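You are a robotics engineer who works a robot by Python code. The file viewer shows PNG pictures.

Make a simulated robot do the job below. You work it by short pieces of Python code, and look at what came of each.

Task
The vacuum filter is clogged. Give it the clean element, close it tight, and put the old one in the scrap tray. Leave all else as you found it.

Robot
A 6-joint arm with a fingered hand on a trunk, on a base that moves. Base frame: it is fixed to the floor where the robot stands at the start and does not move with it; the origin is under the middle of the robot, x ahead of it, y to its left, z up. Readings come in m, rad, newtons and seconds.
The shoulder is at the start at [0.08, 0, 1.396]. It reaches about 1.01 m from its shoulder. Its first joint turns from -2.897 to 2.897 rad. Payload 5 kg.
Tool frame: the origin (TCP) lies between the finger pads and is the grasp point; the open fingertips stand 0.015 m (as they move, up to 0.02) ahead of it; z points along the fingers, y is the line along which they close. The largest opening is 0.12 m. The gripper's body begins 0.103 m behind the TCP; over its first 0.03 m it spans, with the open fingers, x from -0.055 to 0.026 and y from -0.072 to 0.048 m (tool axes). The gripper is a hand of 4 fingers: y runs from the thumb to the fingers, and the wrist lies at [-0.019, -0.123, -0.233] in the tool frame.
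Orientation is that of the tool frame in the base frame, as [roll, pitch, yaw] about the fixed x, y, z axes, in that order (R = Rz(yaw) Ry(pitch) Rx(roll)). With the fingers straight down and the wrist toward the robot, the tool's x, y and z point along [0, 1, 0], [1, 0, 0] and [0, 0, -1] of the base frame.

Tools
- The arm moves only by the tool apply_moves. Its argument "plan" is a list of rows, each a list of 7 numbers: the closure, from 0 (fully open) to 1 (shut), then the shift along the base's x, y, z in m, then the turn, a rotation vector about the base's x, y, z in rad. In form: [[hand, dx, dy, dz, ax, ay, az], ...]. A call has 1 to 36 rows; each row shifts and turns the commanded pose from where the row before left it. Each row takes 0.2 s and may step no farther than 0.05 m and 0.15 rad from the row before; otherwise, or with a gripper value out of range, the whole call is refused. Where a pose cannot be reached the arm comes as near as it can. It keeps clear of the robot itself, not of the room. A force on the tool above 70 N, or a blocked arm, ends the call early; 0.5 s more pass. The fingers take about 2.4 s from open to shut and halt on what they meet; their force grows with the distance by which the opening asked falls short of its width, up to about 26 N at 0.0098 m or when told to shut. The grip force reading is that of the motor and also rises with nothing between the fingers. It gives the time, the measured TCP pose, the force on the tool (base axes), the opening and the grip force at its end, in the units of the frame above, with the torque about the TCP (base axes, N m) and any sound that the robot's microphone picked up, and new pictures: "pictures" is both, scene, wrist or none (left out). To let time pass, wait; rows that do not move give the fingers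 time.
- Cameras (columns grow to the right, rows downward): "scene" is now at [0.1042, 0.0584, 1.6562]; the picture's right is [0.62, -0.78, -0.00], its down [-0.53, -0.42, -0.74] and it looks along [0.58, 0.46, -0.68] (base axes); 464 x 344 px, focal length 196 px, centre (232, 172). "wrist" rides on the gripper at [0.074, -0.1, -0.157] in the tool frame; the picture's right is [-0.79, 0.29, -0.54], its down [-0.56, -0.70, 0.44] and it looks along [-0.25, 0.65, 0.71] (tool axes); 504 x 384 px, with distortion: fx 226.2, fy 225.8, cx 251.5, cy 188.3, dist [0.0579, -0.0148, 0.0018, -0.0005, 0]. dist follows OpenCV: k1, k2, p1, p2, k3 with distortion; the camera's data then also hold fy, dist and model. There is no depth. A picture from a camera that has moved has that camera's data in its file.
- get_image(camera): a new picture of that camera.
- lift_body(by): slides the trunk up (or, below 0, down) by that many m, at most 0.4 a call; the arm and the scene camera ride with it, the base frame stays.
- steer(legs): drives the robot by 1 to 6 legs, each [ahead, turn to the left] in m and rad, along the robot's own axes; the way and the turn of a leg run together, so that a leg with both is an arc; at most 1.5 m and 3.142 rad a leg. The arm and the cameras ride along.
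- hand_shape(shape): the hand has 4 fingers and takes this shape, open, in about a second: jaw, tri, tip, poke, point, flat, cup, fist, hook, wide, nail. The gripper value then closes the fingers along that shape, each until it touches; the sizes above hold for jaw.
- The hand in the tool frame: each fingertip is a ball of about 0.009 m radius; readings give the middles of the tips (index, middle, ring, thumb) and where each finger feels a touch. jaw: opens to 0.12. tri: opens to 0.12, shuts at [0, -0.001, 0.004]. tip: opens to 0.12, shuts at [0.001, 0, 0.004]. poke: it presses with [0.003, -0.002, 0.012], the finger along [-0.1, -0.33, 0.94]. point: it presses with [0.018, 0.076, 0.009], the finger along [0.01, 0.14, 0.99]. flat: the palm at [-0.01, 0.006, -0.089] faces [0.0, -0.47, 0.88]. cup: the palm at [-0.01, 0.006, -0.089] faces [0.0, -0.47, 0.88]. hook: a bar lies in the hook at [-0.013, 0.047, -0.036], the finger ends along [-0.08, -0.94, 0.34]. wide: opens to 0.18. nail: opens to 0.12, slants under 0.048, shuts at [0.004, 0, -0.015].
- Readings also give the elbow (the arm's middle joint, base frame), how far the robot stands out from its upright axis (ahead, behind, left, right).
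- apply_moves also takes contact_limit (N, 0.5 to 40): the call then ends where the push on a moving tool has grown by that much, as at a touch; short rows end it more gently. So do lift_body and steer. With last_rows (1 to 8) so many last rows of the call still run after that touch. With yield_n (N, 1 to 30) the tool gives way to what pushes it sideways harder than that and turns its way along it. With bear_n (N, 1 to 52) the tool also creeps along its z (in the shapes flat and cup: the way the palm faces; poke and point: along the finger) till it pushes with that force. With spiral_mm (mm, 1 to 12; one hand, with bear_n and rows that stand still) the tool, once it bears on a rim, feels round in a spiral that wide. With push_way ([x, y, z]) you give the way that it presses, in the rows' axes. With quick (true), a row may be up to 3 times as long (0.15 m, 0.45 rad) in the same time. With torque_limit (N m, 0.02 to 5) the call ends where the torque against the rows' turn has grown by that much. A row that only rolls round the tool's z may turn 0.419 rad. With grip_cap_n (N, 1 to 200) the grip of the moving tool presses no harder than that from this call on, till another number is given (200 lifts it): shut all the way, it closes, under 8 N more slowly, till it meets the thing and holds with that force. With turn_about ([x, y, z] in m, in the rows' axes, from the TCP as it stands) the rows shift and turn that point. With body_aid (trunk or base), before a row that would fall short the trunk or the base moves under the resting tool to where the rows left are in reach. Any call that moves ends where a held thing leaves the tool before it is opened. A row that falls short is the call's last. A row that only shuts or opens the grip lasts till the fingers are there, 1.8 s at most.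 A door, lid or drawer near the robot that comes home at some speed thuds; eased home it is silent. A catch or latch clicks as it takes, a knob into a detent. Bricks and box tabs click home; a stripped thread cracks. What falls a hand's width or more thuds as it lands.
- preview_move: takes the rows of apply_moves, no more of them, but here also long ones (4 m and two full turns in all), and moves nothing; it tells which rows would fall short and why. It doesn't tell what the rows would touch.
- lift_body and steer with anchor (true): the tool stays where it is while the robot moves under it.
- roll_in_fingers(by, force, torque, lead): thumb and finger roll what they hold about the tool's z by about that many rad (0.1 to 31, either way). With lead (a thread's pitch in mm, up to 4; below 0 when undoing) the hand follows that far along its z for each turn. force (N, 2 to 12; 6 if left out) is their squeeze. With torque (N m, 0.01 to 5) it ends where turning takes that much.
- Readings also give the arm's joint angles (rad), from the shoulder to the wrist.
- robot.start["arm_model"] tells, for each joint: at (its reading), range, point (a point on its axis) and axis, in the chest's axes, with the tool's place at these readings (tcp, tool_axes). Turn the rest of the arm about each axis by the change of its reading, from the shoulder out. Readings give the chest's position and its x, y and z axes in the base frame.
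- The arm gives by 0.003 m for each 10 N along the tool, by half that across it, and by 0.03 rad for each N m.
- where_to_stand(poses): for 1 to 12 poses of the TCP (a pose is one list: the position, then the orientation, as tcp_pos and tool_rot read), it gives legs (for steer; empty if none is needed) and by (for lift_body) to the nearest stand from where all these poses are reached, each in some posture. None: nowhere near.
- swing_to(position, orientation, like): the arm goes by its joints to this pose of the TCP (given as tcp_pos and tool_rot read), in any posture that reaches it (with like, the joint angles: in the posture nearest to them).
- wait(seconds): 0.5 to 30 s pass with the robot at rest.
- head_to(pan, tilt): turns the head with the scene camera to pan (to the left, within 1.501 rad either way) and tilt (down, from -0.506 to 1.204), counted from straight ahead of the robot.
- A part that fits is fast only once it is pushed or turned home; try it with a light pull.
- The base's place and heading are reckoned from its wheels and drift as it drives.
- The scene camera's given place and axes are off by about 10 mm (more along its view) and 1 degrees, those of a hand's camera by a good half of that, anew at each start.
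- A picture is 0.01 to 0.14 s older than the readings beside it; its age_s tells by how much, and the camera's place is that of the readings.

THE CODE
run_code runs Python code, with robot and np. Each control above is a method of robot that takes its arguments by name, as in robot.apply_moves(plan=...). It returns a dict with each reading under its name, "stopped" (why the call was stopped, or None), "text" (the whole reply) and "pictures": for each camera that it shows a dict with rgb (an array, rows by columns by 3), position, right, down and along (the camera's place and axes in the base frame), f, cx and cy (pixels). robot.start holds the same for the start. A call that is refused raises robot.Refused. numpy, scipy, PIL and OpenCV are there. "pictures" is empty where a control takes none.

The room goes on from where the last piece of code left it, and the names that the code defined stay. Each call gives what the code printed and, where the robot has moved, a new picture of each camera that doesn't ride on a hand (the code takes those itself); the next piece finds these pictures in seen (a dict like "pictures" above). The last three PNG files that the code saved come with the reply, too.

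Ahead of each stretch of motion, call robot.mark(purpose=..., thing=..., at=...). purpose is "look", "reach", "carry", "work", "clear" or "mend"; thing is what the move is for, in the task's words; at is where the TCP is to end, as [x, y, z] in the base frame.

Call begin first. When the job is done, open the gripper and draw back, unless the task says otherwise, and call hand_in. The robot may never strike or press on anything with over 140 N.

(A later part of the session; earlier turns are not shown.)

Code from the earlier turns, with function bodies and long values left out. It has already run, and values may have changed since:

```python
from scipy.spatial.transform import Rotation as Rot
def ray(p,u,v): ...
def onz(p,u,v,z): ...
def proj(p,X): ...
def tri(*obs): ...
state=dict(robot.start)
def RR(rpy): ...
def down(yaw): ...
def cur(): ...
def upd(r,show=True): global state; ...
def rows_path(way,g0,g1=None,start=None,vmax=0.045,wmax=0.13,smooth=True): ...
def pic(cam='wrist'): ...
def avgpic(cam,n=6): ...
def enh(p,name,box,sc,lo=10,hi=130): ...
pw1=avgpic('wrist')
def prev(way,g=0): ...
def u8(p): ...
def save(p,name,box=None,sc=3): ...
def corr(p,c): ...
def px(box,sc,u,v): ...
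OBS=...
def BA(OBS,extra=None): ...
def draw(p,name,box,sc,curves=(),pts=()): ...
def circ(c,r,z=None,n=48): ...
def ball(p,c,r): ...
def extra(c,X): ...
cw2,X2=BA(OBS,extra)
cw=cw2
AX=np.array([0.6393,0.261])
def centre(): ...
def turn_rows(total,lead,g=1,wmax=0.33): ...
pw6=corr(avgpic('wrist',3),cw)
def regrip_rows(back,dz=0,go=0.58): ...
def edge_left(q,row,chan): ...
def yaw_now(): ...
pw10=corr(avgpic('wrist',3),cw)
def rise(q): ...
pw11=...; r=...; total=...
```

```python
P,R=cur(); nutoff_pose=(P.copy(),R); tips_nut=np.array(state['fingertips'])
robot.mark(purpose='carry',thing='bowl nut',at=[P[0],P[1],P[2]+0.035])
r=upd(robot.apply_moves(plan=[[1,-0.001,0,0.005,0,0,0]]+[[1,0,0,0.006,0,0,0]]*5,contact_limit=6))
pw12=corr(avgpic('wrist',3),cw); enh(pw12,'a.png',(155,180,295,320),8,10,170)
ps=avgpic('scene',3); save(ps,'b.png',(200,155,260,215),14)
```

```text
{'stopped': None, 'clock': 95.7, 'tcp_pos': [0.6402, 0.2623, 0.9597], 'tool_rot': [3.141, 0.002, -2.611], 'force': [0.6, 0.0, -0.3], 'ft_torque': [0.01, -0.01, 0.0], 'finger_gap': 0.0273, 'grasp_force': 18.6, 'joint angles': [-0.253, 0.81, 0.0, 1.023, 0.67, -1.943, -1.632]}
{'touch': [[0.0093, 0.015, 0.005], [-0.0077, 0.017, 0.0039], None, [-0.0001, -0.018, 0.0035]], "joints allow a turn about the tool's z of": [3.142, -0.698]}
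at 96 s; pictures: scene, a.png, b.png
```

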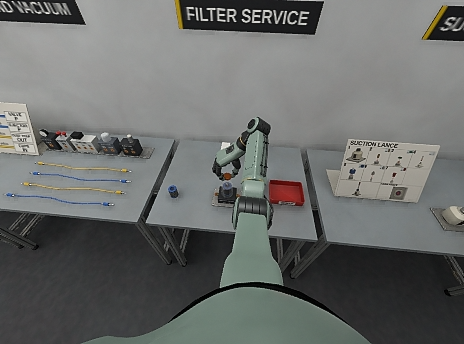

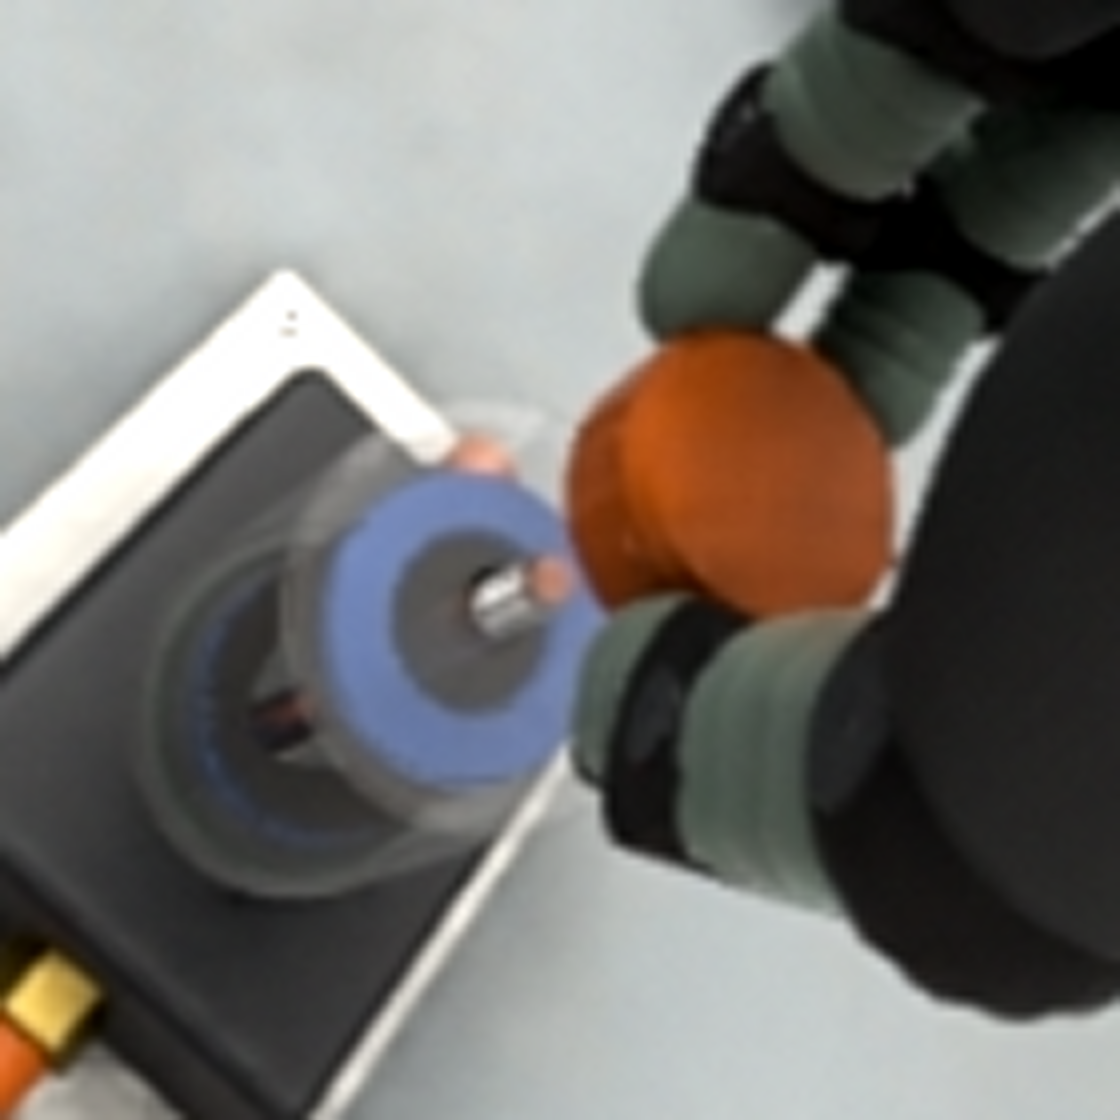

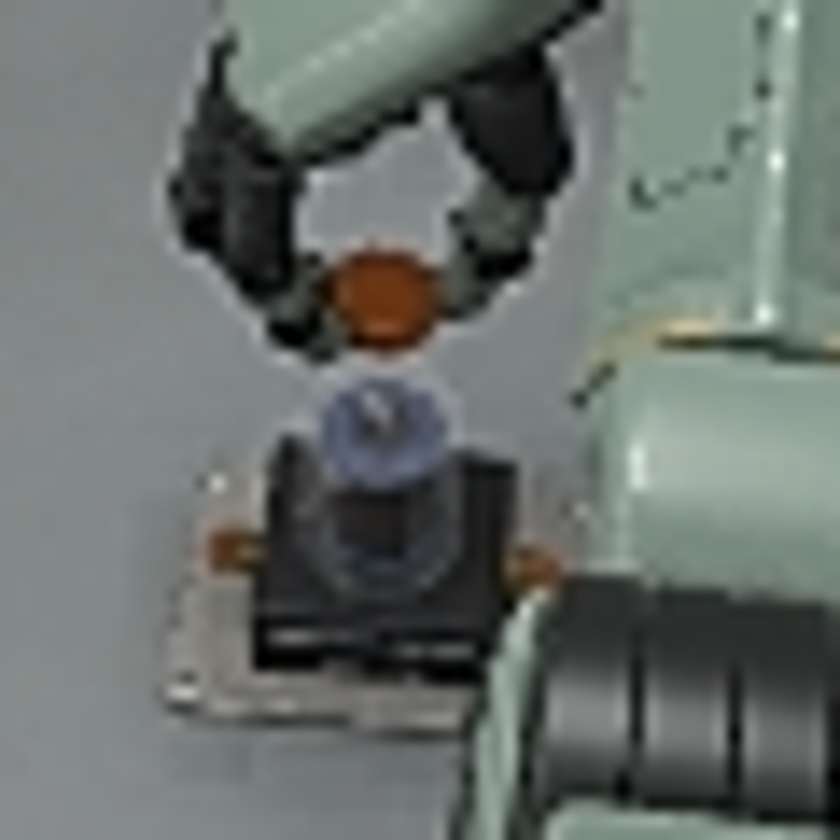

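```python
NUT=np.array([0.60,0.095])
robot.mark(purpose='carry',thing='bowl nut',at=[*NUT,0.795])
rows=rows_path([([0.61,0.13,0.955],down(0.9)),([*NUT,0.87],down(0.4)),([*NUT,0.808],down(0.4))],1)
print(len(rows))
r=upd(robot.apply_moves(plan=rows))
pw13=corr(avgpic('wrist',3),cw); save(pw13,'a.png',None,2.5)
r=upd(robot.apply_moves(plan=[[1,0,0,-0.003,0,0,0]]*8,contact_limit=2.5)); print(r['fingertips'])
pw14=corr(avgpic('wrist',3),cw); enh(pw14,'b.png',(165,180,295,310),8,10,170)
```

```text
16
{'stopped': None, 'clock': 99.4, 'tcp_pos': [0.6, 0.0945, 0.8071], 'tool_rot': [-3.14, -0.001, 1.971], 'force': [-0.8, -0.8, 0.7], 'ft_torque': [-0.02, -0.02, -0.02], 'finger_gap': 0.0251, 'grasp_force': 18.2, 'joint angles': [-0.068, 0.094, 0.0, 1.726, 0.213, -1.211, -0.344]}
{'touch': [[0.0084, 0.0154, 0.005], [-0.0096, 0.0161, 0.0046], None, [-0.0006, -0.0181, 0.0031]], "joints allow a turn about the tool's z of": [2.269, -2.793]}
{'stopped': "stopped in row 5: the force on the tool changed by as much as was asked; the commanded pose now lies on the row's line, as far along as the tool got", 'clock': 100.9, 'tcp_pos': [0.6005, 0.0945, 0.7992], 'tool_rot': [-3.141, -0.002, 1.973], 'force': [0.8, 0.1, 0.4], 'ft_torque': [0.04, -0.01, -0.01], 'finger_gap': 0.0279, 'grasp_force': 22.0, 'joint angles': [-0.068, 0.091, 0.0, 1.705, 0.215, -1.187, -0.351]}
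{'touch': [[0.0079, 0.0147, 0.0045], [-0.0093, 0.0155, 0.0038], None, [-0.0008, -0.019, 0.0033]], "joints allow a turn about the tool's z of": [2.443, -2.793], 'stopped in row 5': "the force on the tool changed by as much as was asked; the commanded pose now lies on the row's line, as far along as the tool got"}
[[0.0107, 0.02, 0.0044], [-0.0116, 0.021, 0.0038], [-0.0331, -0.0036, -0.0783], [0.0003, -0.0258, 0.0032]]
at 101 s; pictures: scene, a.png, b.png
```

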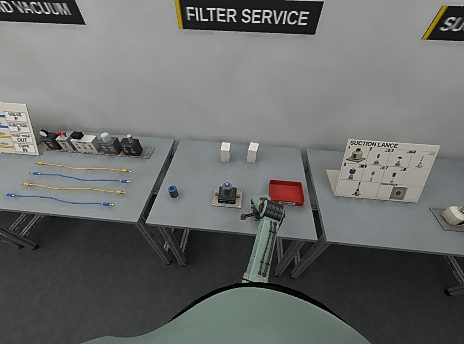

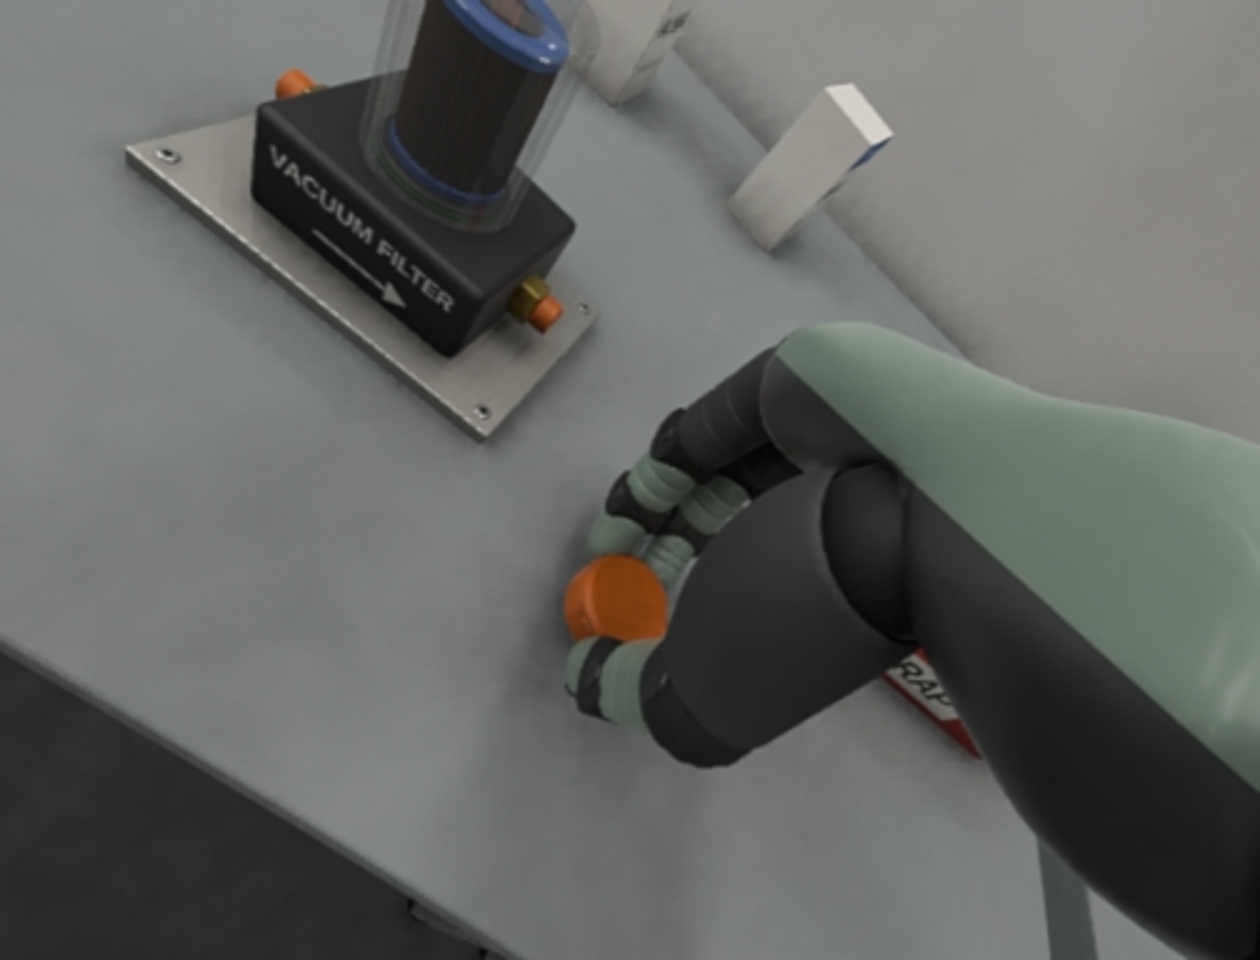

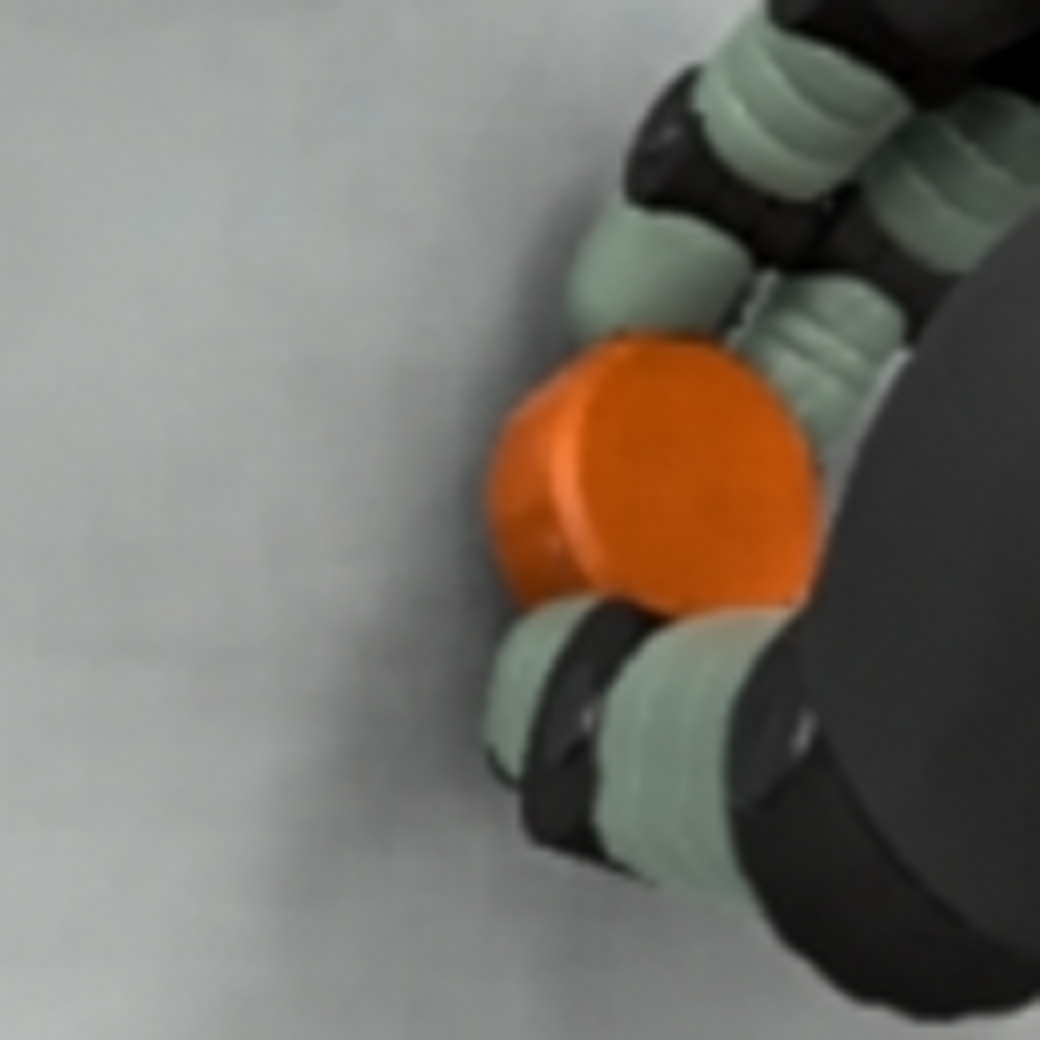

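```python
save(pw14,'a.png',(40,0,250,185),6)
enh(pw13,'b.png',(135,0,245,100),10,5,130)
save(pw12,'c.png',(100,195,260,375),7)
```

```text
at 101 s; pictures: a.png, b.png, c.png
```

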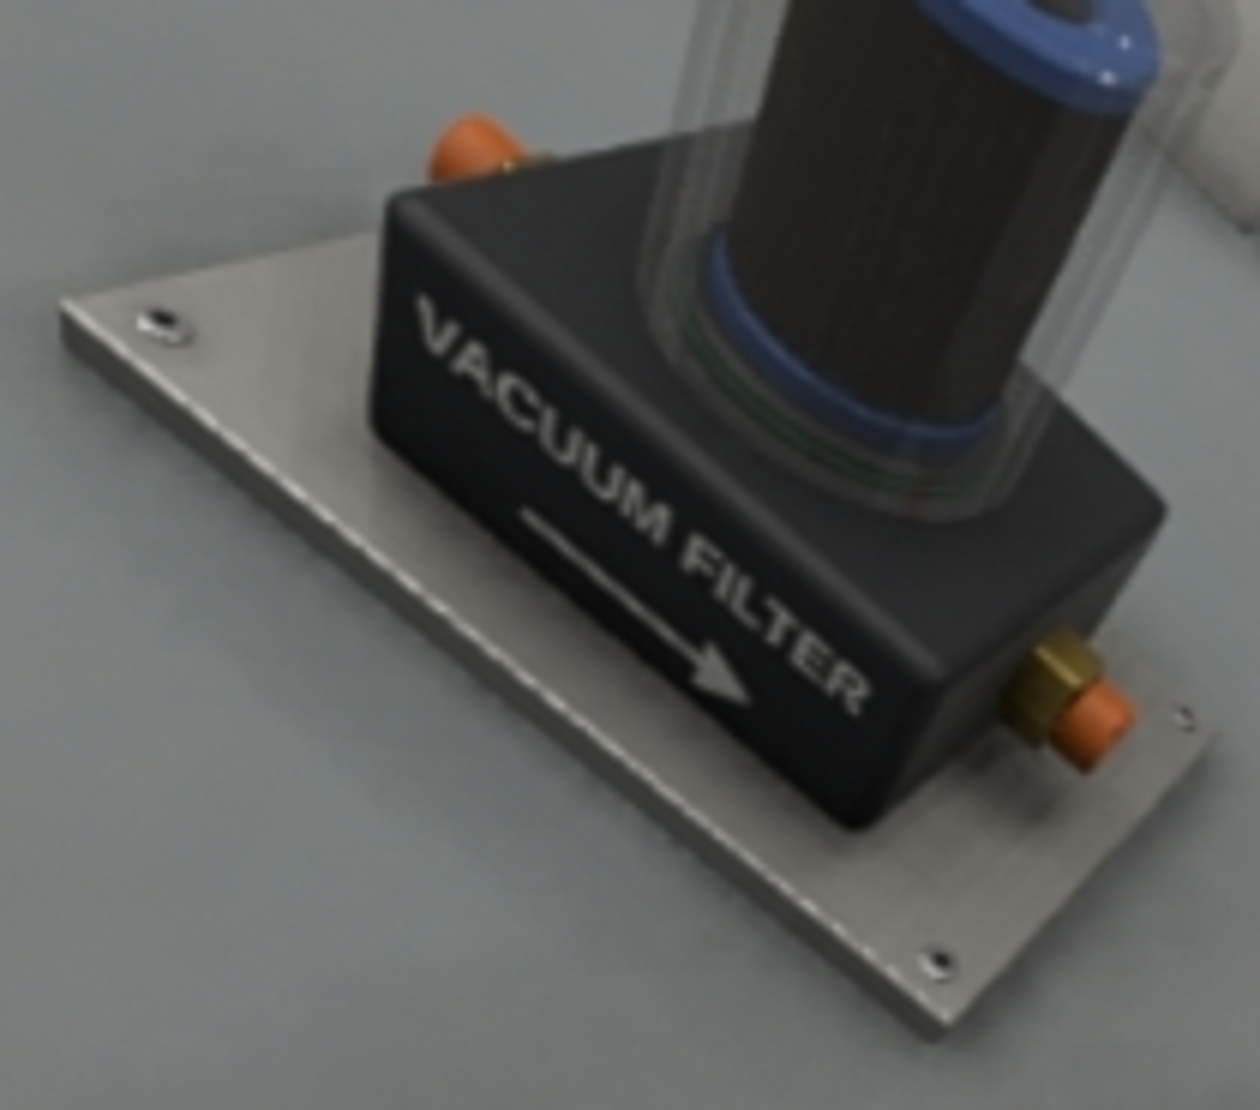

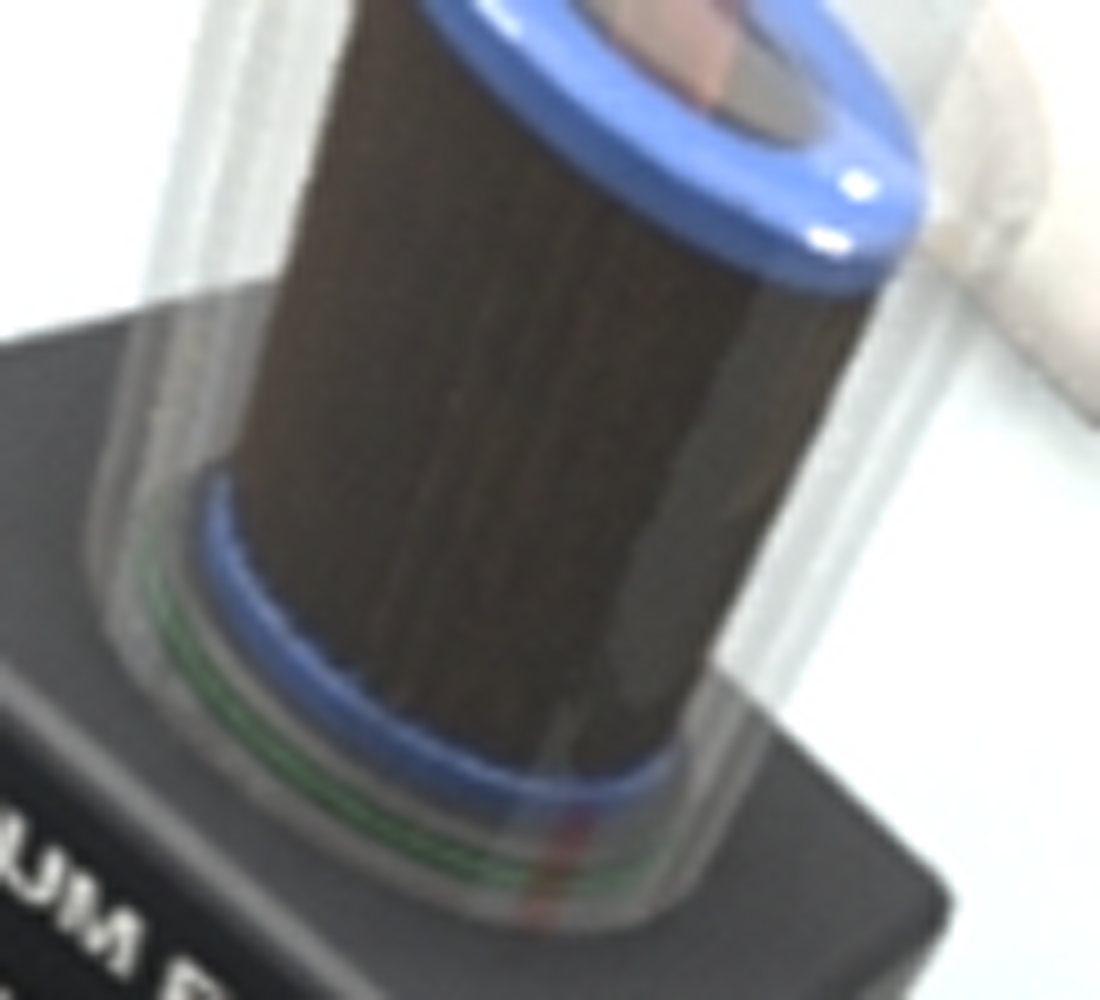

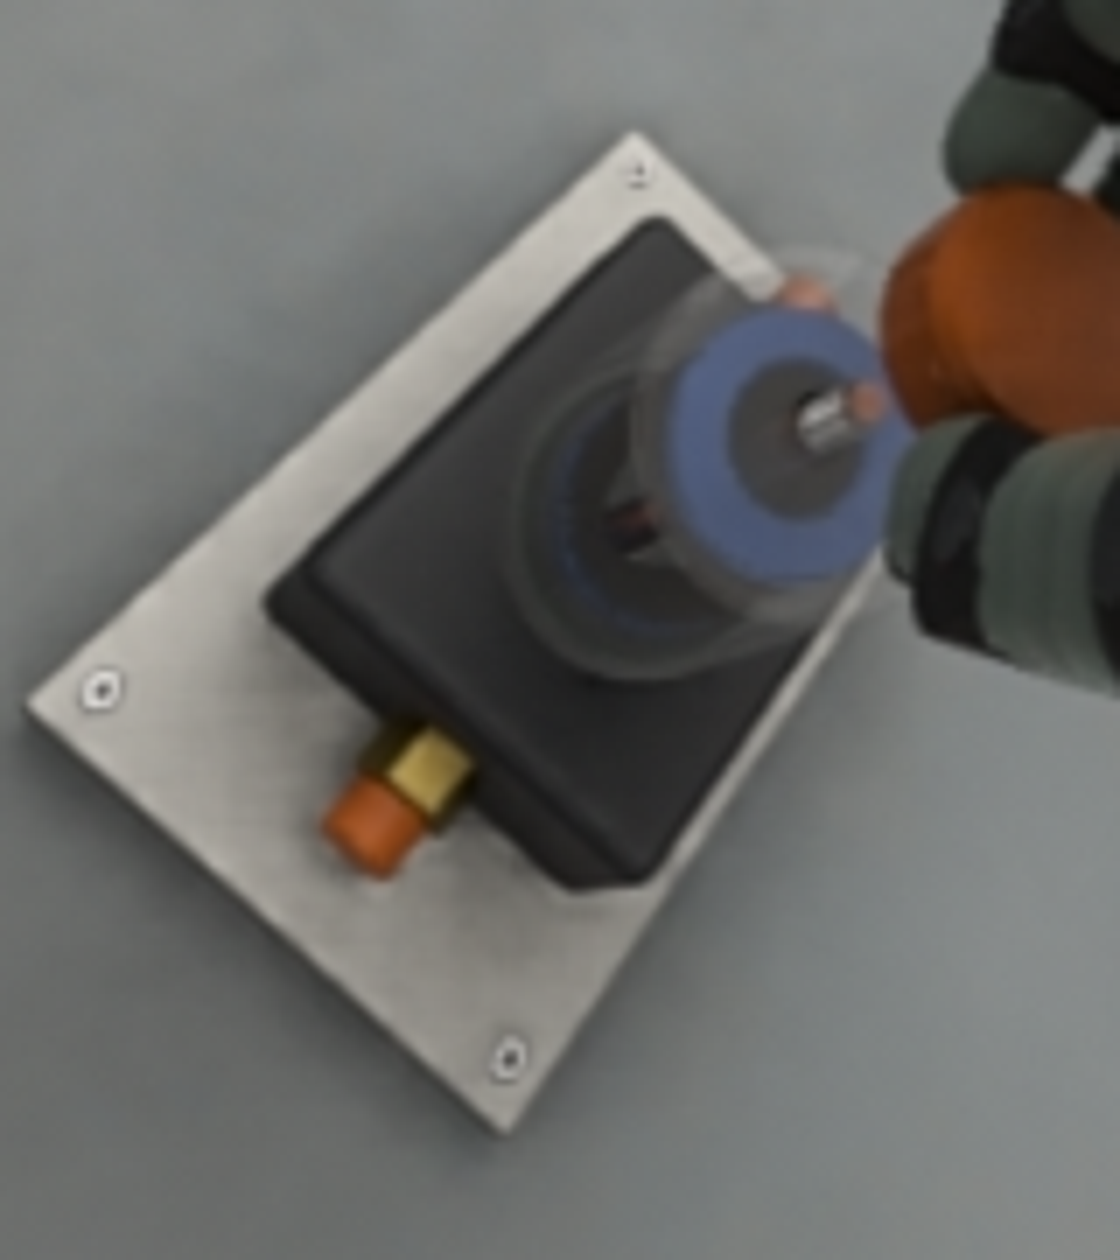

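```python
def uncorr(p,c):
    q=dict(p); M=np.stack([p['right'],p['down'],p['along']],1)@Rot.from_rotvec(c[:3]).as_matrix().T
    q['position']=np.array(p['position'])-M@c[3:6]; q['right'],q['down'],q['along']=M.T; return q
u12=uncorr(pw12,cw);u14=uncorr(pw14,cw)
OBS['FL']+=[(u12,px((100,195),7,638,173)),(u14,px((40,0),6,164,322))]
OBS['BR']+=[(u12,px((100,195),7,509,1058)),(u14,px((40,0),6,1185,716))]
OBS['FR']=[(u12,px((100,195),7,102,690)),(u14,px((40,0),6,939,961))]
OBS['cFL']+=[(u12,px((100,195),7,635,125)),(u14,px((40,0),6,58,300))]
OBS['cFR']=[(u12,px((100,195),7,22,705)),(u14,px((40,0),6,945,1026))]
cw3,X3=BA(OBS,extra)
q=corr(u14,cw3)
for n,uv in (('cFL',(62,345)),('cFR',(935,1046))):
    o,d=ray(q,*px((40,0),6,*uv)); c=X3[n]; t=np.dot(c[:2]-o[:2],d[:2])/np.dot(d[:2],d[:2]); print(n,o+d*t)
q=corr(u12,cw3); o,d=ray(q,*px((155,180),8,550,580)); c=(X3['FL']+X3['BR'])/2; t=np.dot(c[:2]-o[:2],d[:2])/np.dot(d[:2],d[:2]); print('centre',c,'stud top',o+d*t)
```

```text
cost 6.798519847190062 c [-0.0031 -0.0008 -0.0045  0.0029 -0.0025 -0.0023] [0.0022 0.003  0.0018 0.0009 0.0009 0.001 ]
FL [0.5754 0.3119 0.7859] [0.0004 0.0005 0.0011]
BL [0.6657 0.3386 0.7859] [0.0007 0.0005 0.0012]
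BR [0.7039 0.2097 0.7858] [0.0005 0.0004 0.0012]
cFL [0.5657 0.3169 0.7847] [0.0004 0.0005 0.0012]
cBL [0.6704 0.3483 0.7848] [0.0007 0.0005 0.0013]
knob [0.6394 0.2608 0.914 ] [0.0005 0.0005 0.0015]
cart [0.9365 0.2053 0.7794] [0.0012 0.0013 0.0017]
cart2 [0.9327 0.255  0.7792] [0.0012 0.0012 0.0017]
FR [0.6135 0.1827 0.786 ] [0.0007 0.0005 0.0017]
cFR [0.6086 0.1733 0.7831] [0.0007 0.0005 0.0017]
cFL [0.56571854 0.31691659 0.7775024 ]
cFR [0.60877088 0.17294225 0.77732566]
centre [0.6396212  0.26075833 0.78583292] stud top [0.63979717 0.26073805 0.90874565]
at 101 s; pictures: none, as the robot has not moved
```

```python
cw=cw3; AX=np.array([0.6396,0.2608]); ZT=0.779
nut_set=cur()
def go(way,g0,g1=None,gat=0.0,pre=(),post=(),vmax=0.045,wmax=0.13,start=None,**kw):
    rows=rows_path(way,g0,vmax=vmax,wmax=wmax,start=start)
    if g1 is not None:
        for i,x in enumerate(rows):
            if i>=gat*len(rows): x[0]=g1
    return upd(robot.apply_moves(plan=list(pre)+rows+list(post),**kw))
robot.mark(purpose='clear',thing='bowl nut',at=[*NUT,0.86])
upd(robot.apply_moves(plan=[[0.55,0,0,0,0,0,0]]),False)
robot.mark(purpose='reach',thing='filter bowl',at=[*AX,0.88])
r=go([([*NUT,0.88],down(0.4)),([0.61,0.14,0.95],down(0.4)),([*AX,0.955],down(0.4)),([*AX,0.925],down(0.4))],0.55,0.22,0.15)
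print(r['fingertips'])
pw15=corr(avgpic('wrist',3),cw); 
P,R=cur(); TW=P+R.apply(np.array(state['fingertips']))
draw(pw15,'a.png',(150,170,300,320),7,[circ(AX,0.03,0.896),circ(AX,0.03,0.826),circ(AX,0.003,0.909,12)]+[ball(pw15,t,0.009) for t in TW[[0,1,3]]])
save(pw15,'b.png',None,2.5)
```

```text
{'stopped': None, 'clock': 104.8, 'tcp_pos': [0.6378, 0.2603, 0.9237], 'tool_rot': [-3.139, 0.001, 1.97], 'force': [0.7, 0.3, -0.2], 'ft_torque': [-0.03, 0.04, 0.01], 'finger_gap': 0.0917, 'grasp_force': 0.1, 'joint angles': [-0.407, 0.351, 0.0, 1.723, -0.007, -1.429, 0.005]}
{"joints allow a turn about the tool's z of": [1.745, -2.269]}
[[0.0118, 0.0561, 0.0042], [-0.0121, 0.0556, 0.0049], [-0.0333, -0.0081, -0.0658], [0.0003, -0.0568, 0.0031]]
at 105 s; pictures: scene, a.png, b.png
```

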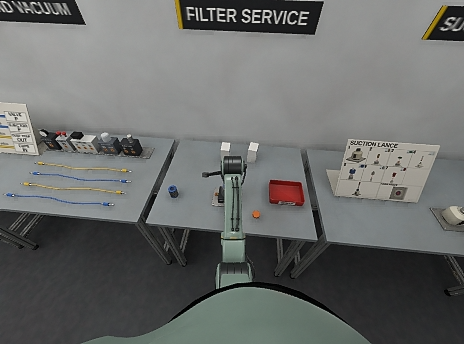

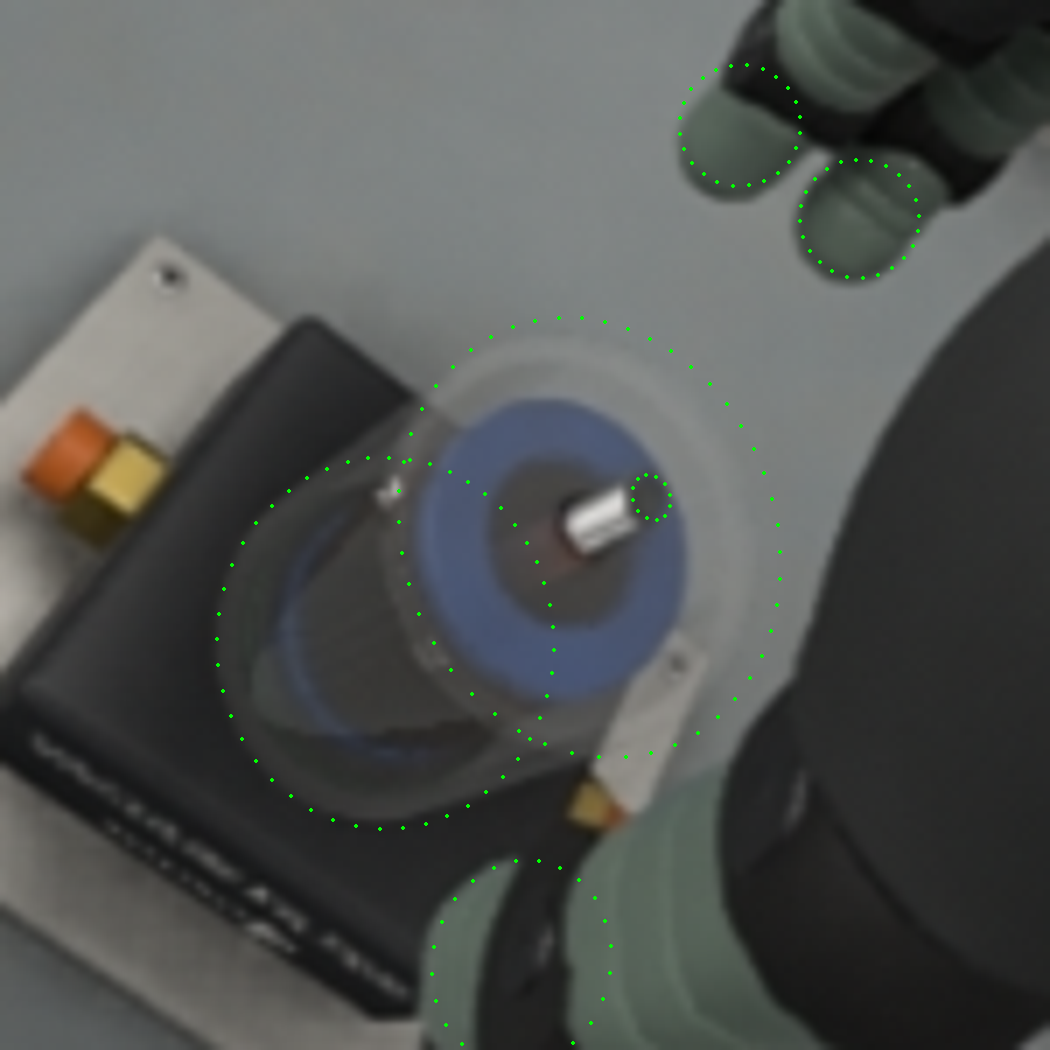

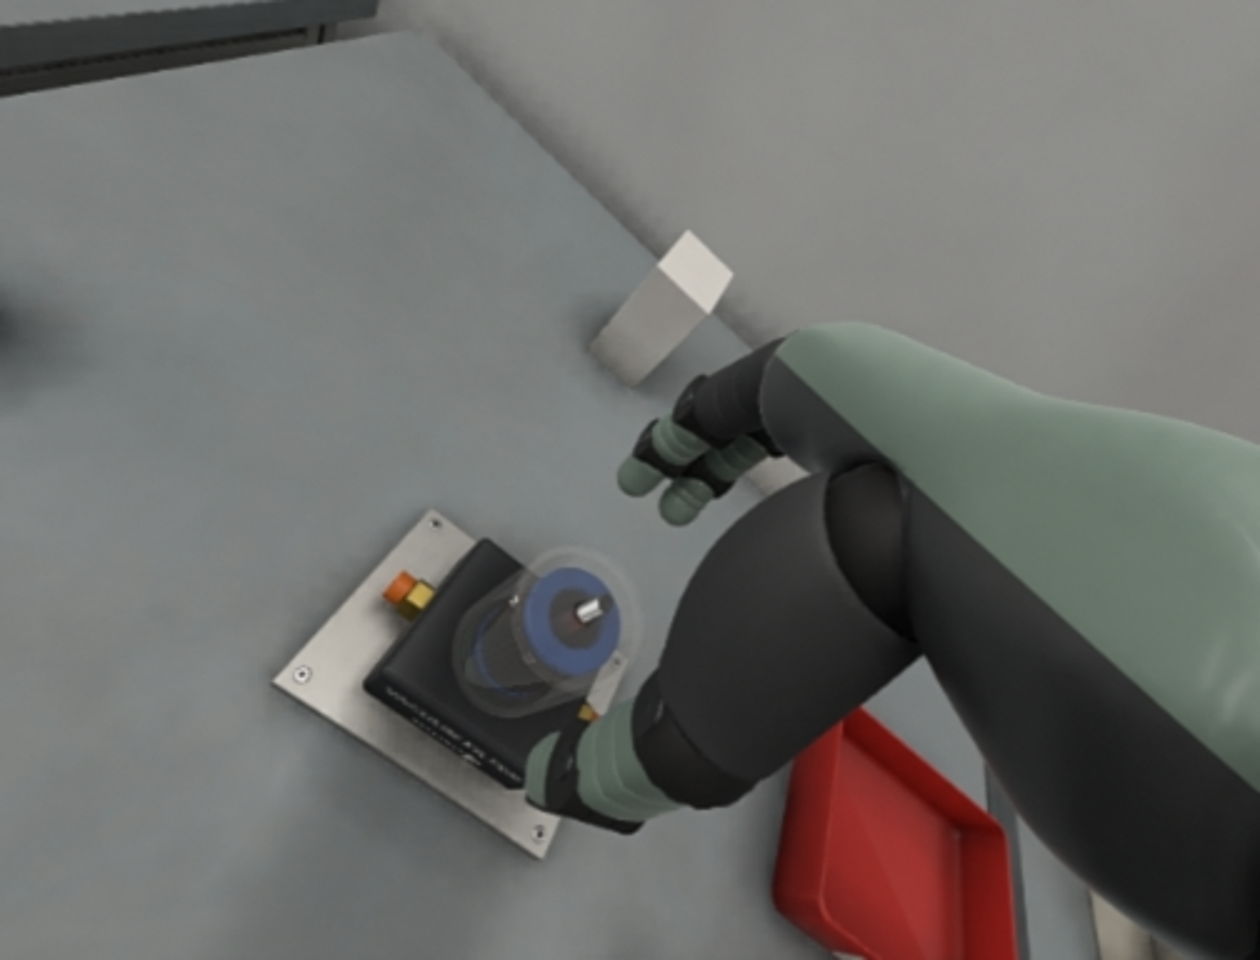

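```python
r=go([([*AX,0.877],down(0.4))],0.3,post=[[1,0,0,0,0,0,0],[1,0,0,0,0,0,0]],vmax=0.02); print(r['fingertips'],centre())
bowl_grip=(cur(),np.array(state['fingertips']))
pw16=corr(avgpic('wrist',3),cw)
robot.mark(purpose='carry',thing='filter bowl',at=[*AX,0.975])
r=upd(robot.apply_moves(plan=[[1,0,0,0.004,0,0,0]]*4,contact_limit=20)); print(r['fingertips'])
pw17=corr(avgpic('wrist',3),cw)
enh(pw16,'a.png',(160,160,310,310),7,10,170);enh(pw17,'b.png',(160,160,310,310),7,10,170)
```

```text
{'stopped': None, 'clock': 108.3, 'tcp_pos': [0.64, 0.2602, 0.8781], 'tool_rot': [-3.141, 0.001, 1.97], 'force': [0.1, 0.2, 0.7], 'ft_torque': [0.0, -0.02, 0.01], 'finger_gap': 0.0469, 'grasp_force': 26.1, 'joint angles': [-0.407, 0.316, 0.0, 1.632, -0.007, -1.302, 0.007]}
{'mean force': [0.48, 0.16, 0.16], 'touch': [[0.0105, 0.0278, 0.0055], [-0.0083, 0.0273, 0.0057], None, [-0.0006, -0.0282, 0.003]], "joints allow a turn about the tool's z of": [2.269, -1.92]}
[[0.0106, 0.0332, 0.005], [-0.0111, 0.0333, 0.0047], [-0.0329, -0.0071, -0.0725], [0.0008, -0.0358, 0.0033]] (array([0.63975839, 0.25965269]), np.float64(0.026387201313636005), array([0.87306973, 0.87339137, 0.87482042]))
{'stopped': None, 'clock': 109.5, 'tcp_pos': [0.6395, 0.2602, 0.8935], 'tool_rot': [-3.141, 0.001, 1.97], 'force': [-0.3, 0.0, 0.2], 'ft_torque': [0.02, -0.02, 0.04], 'finger_gap': 0.0467, 'grasp_force': 26.1, 'joint angles': [-0.407, 0.33, 0.0, 1.662, -0.007, -1.346, 0.007]}
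{'touch': [[0.0106, 0.0269, 0.0049], [-0.0104, 0.0259, 0.005], None, [0.0, -0.0282, 0.0031]], "joints allow a turn about the tool's z of": [2.269, -2.094]}
[[0.0106, 0.0332, 0.005], [-0.0125, 0.0326, 0.0044], [-0.0332, -0.0052, -0.0774], [0.0002, -0.0342, 0.0035]]
at 110 s; pictures: scene, a.png, b.png
```

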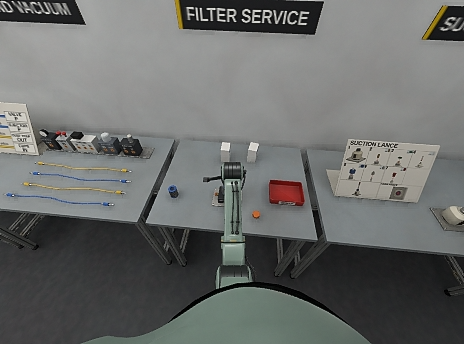

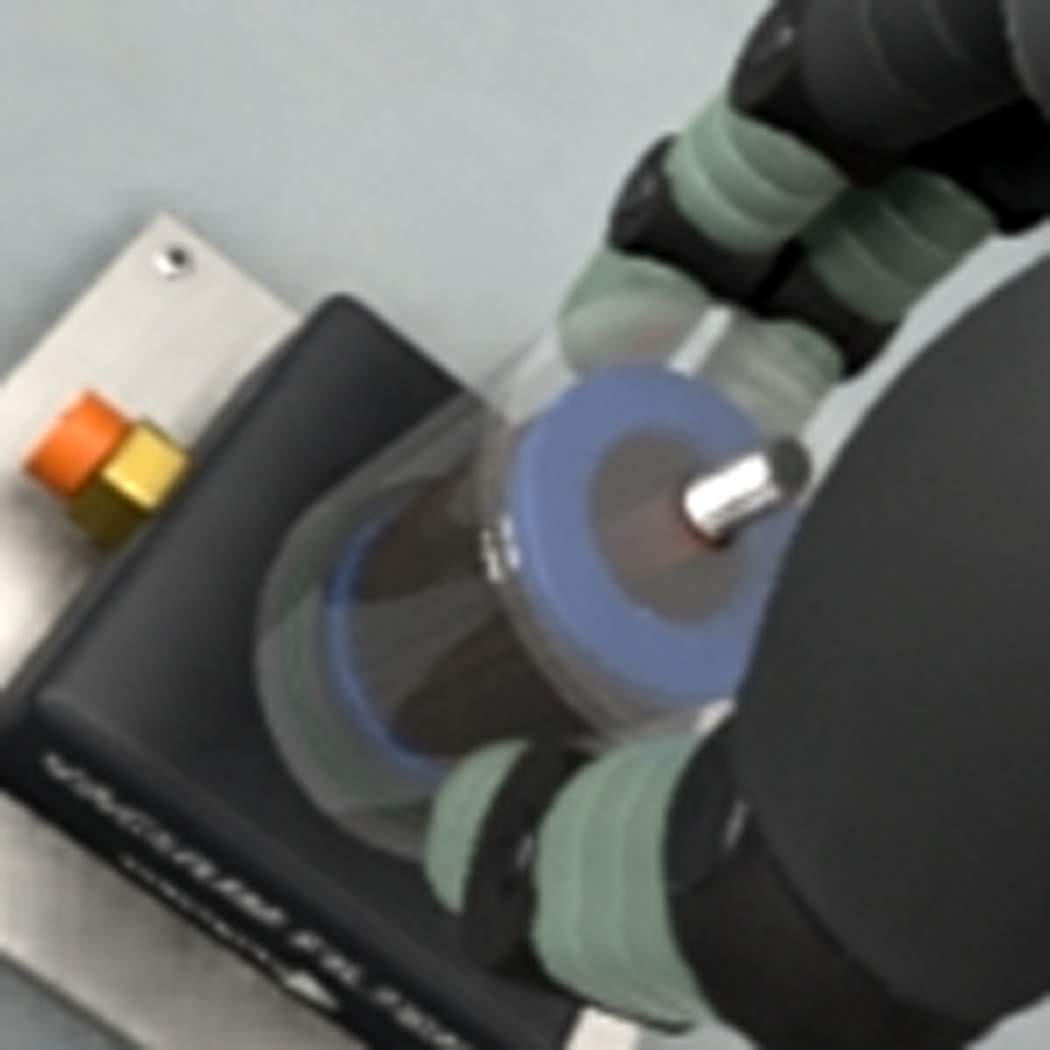

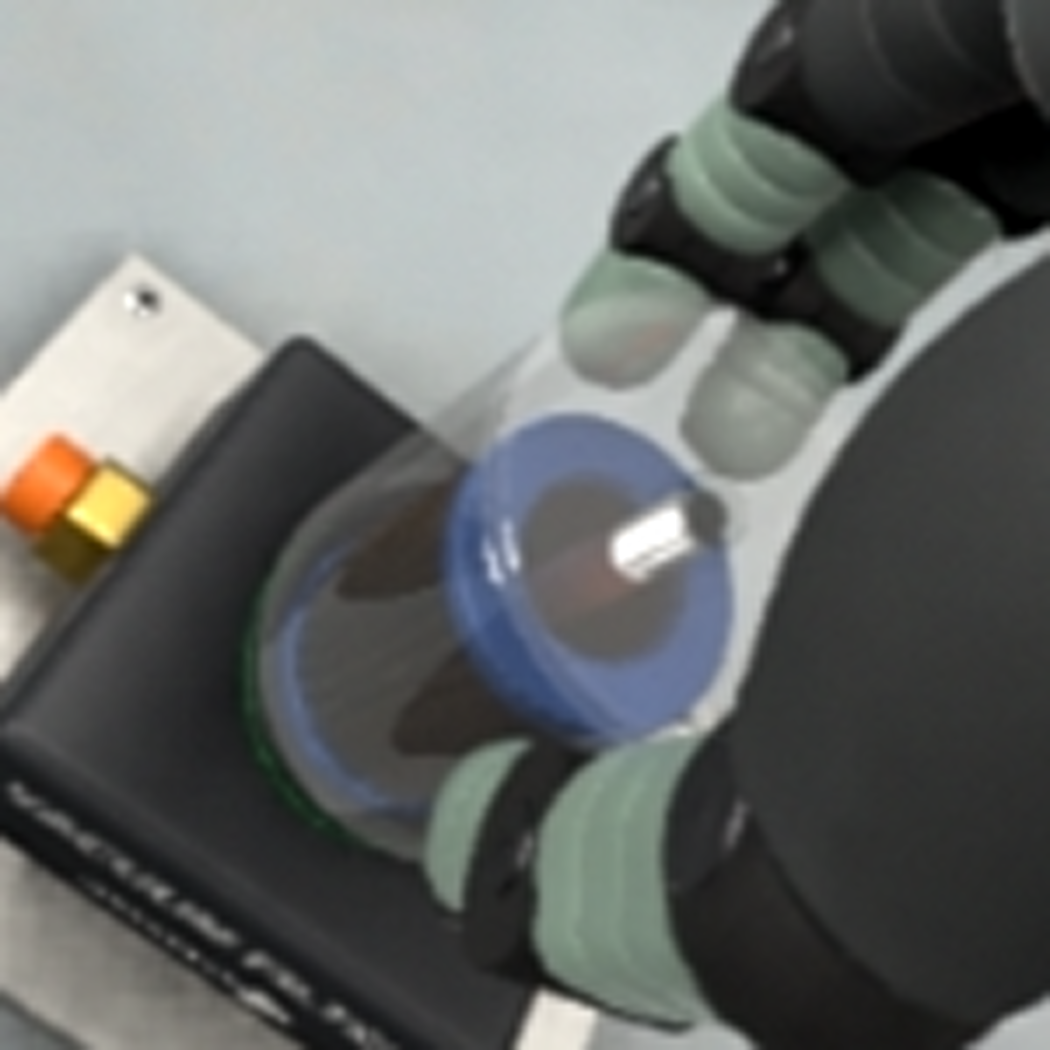

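```python
print('elem',tri((corr(pw1,cw),133/2.5-.5,358/2.5-.5),(corr(uncorr(pw6,cw2),cw),698/2.5-.5,342/2.5-.5)))
BOWL=np.array([0.535,0.40])
robot.mark(purpose='carry',thing='filter bowl',at=[*BOWL,0.831])
P,R=cur()
r=go([([P[0],P[1],1.0],down(0.4)),([0.55,0.38,0.985],down(0.5)),([*BOWL,0.93],down(0.55)),([*BOWL,0.845],down(0.55))],1,vmax=0.035)
pw18=corr(avgpic('wrist',4),cw); save(pw18,'a.png',None,2.5)
r=upd(robot.apply_moves(plan=[[1,0,0,-0.003,0,0,0]]*9,contact_limit=3)); print(r['fingertips'])
pw19=corr(avgpic('wrist',4),cw); enh(pw19,'b.png',(160,160,310,310),7,10,170)
```

```text
elem (array([0.55004401, 0.52675899, 0.83243085]), [0.0014, 0.0014])
{'stopped': None, 'clock': 112.5, 'tcp_pos': [0.5366, 0.4021, 0.8463], 'tool_rot': [-3.139, -0.004, 2.122], 'force': [0.2, -0.1, -0.6], 'ft_torque': [0.0, -0.03, 0.03], 'finger_gap': 0.0466, 'grasp_force': 25.9, 'joint angles': [-0.724, 0.274, 0.0, 1.6, -0.106, -1.237, 0.176]}
{'touch': [[0.0097, 0.0278, 0.0048], [-0.0101, 0.0269, 0.0053], None, [0.0002, -0.0287, 0.003]], "joints allow a turn about the tool's z of": [2.094, -2.094]}
{'stopped': "stopped in row 7: the force on the tool changed by as much as was asked; the commanded pose now lies on the row's line, as far along as the tool got", 'clock': 114.5, 'tcp_pos': [0.5363, 0.4013, 0.8299], 'tool_rot': [3.141, -0.004, 2.119], 'force': [-0.5, -0.4, 0.8], 'ft_torque': [0.0, -0.02, -0.03], 'finger_gap': 0.0466, 'grasp_force': 26.2, 'joint angles': [-0.724, 0.265, 0.0, 1.562, -0.108, -1.19, 0.182]}
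{'touch': [[0.0097, 0.0267, 0.0047], [-0.0111, 0.0258, 0.0046], None, [-0.0003, -0.0287, 0.003]], "joints allow a turn about the tool's z of": [1.92, -1.92], 'stopped in row 7': "the force on the tool changed by as much as was asked; the commanded pose now lies on the row's line, as far along as the tool got"}
[[0.0106, 0.0332, 0.005], [-0.0115, 0.0326, 0.0041], [-0.0332, -0.0052, -0.0774], [0.0002, -0.0358, 0.0031]]
at 115 s; pictures: scene, a.png, b.png
```

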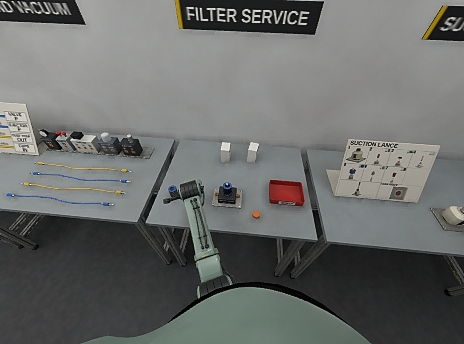

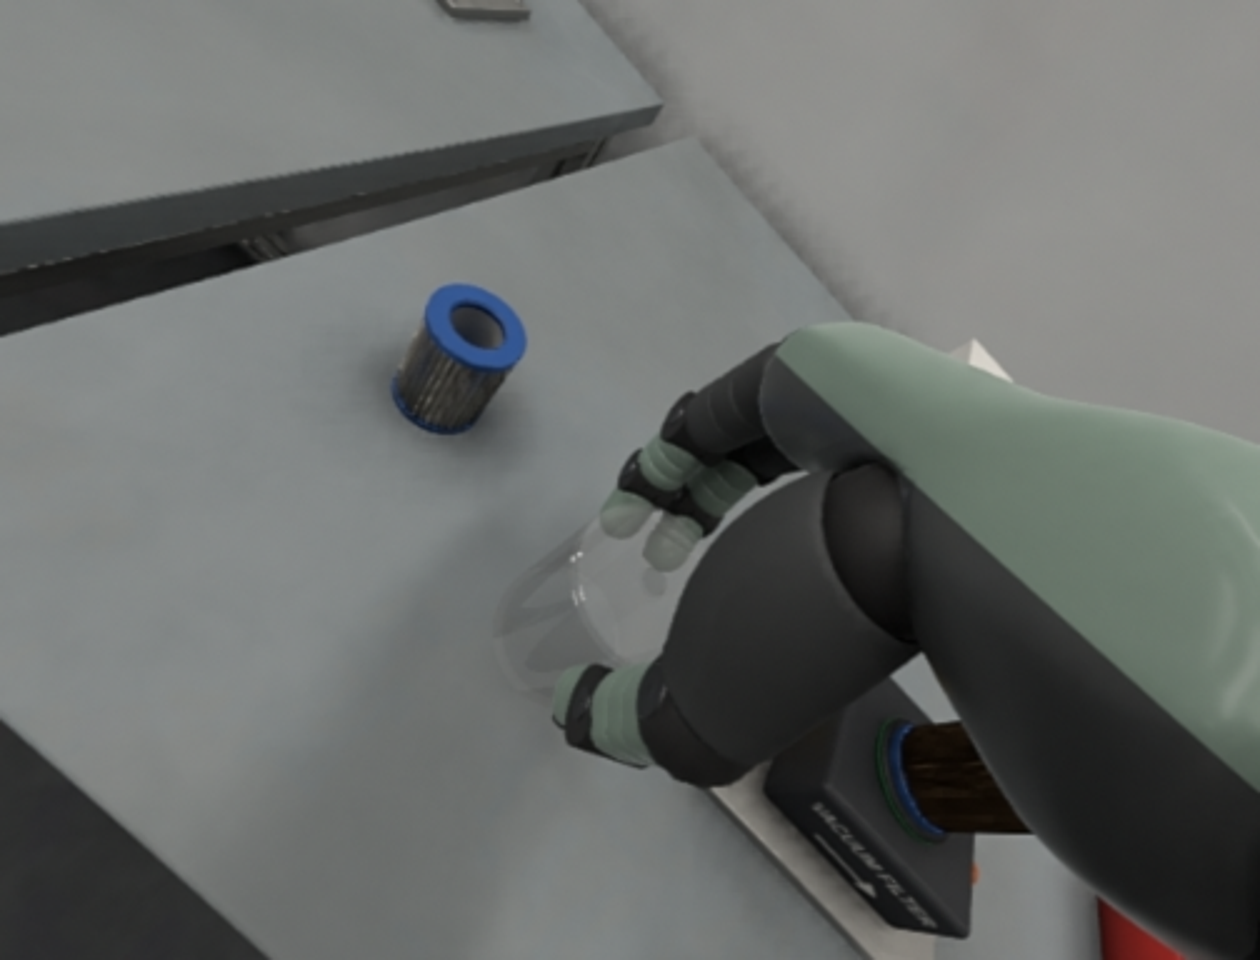

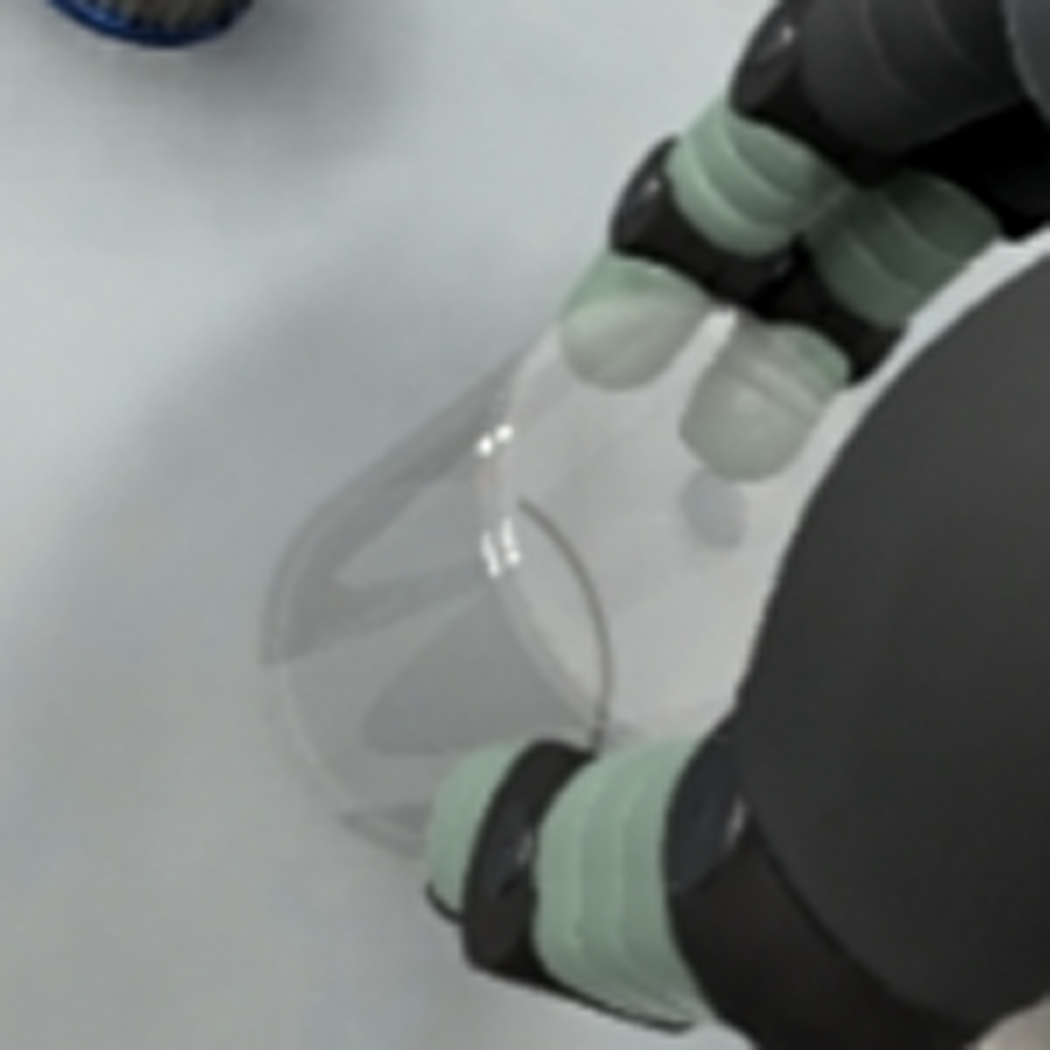

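```python
save(pw19,'a.png',(145,95,225,175),12)
save(pw18,'b.png',(340,275,420,345),12)
```

```text
at 115 s; pictures: a.png, b.png
```

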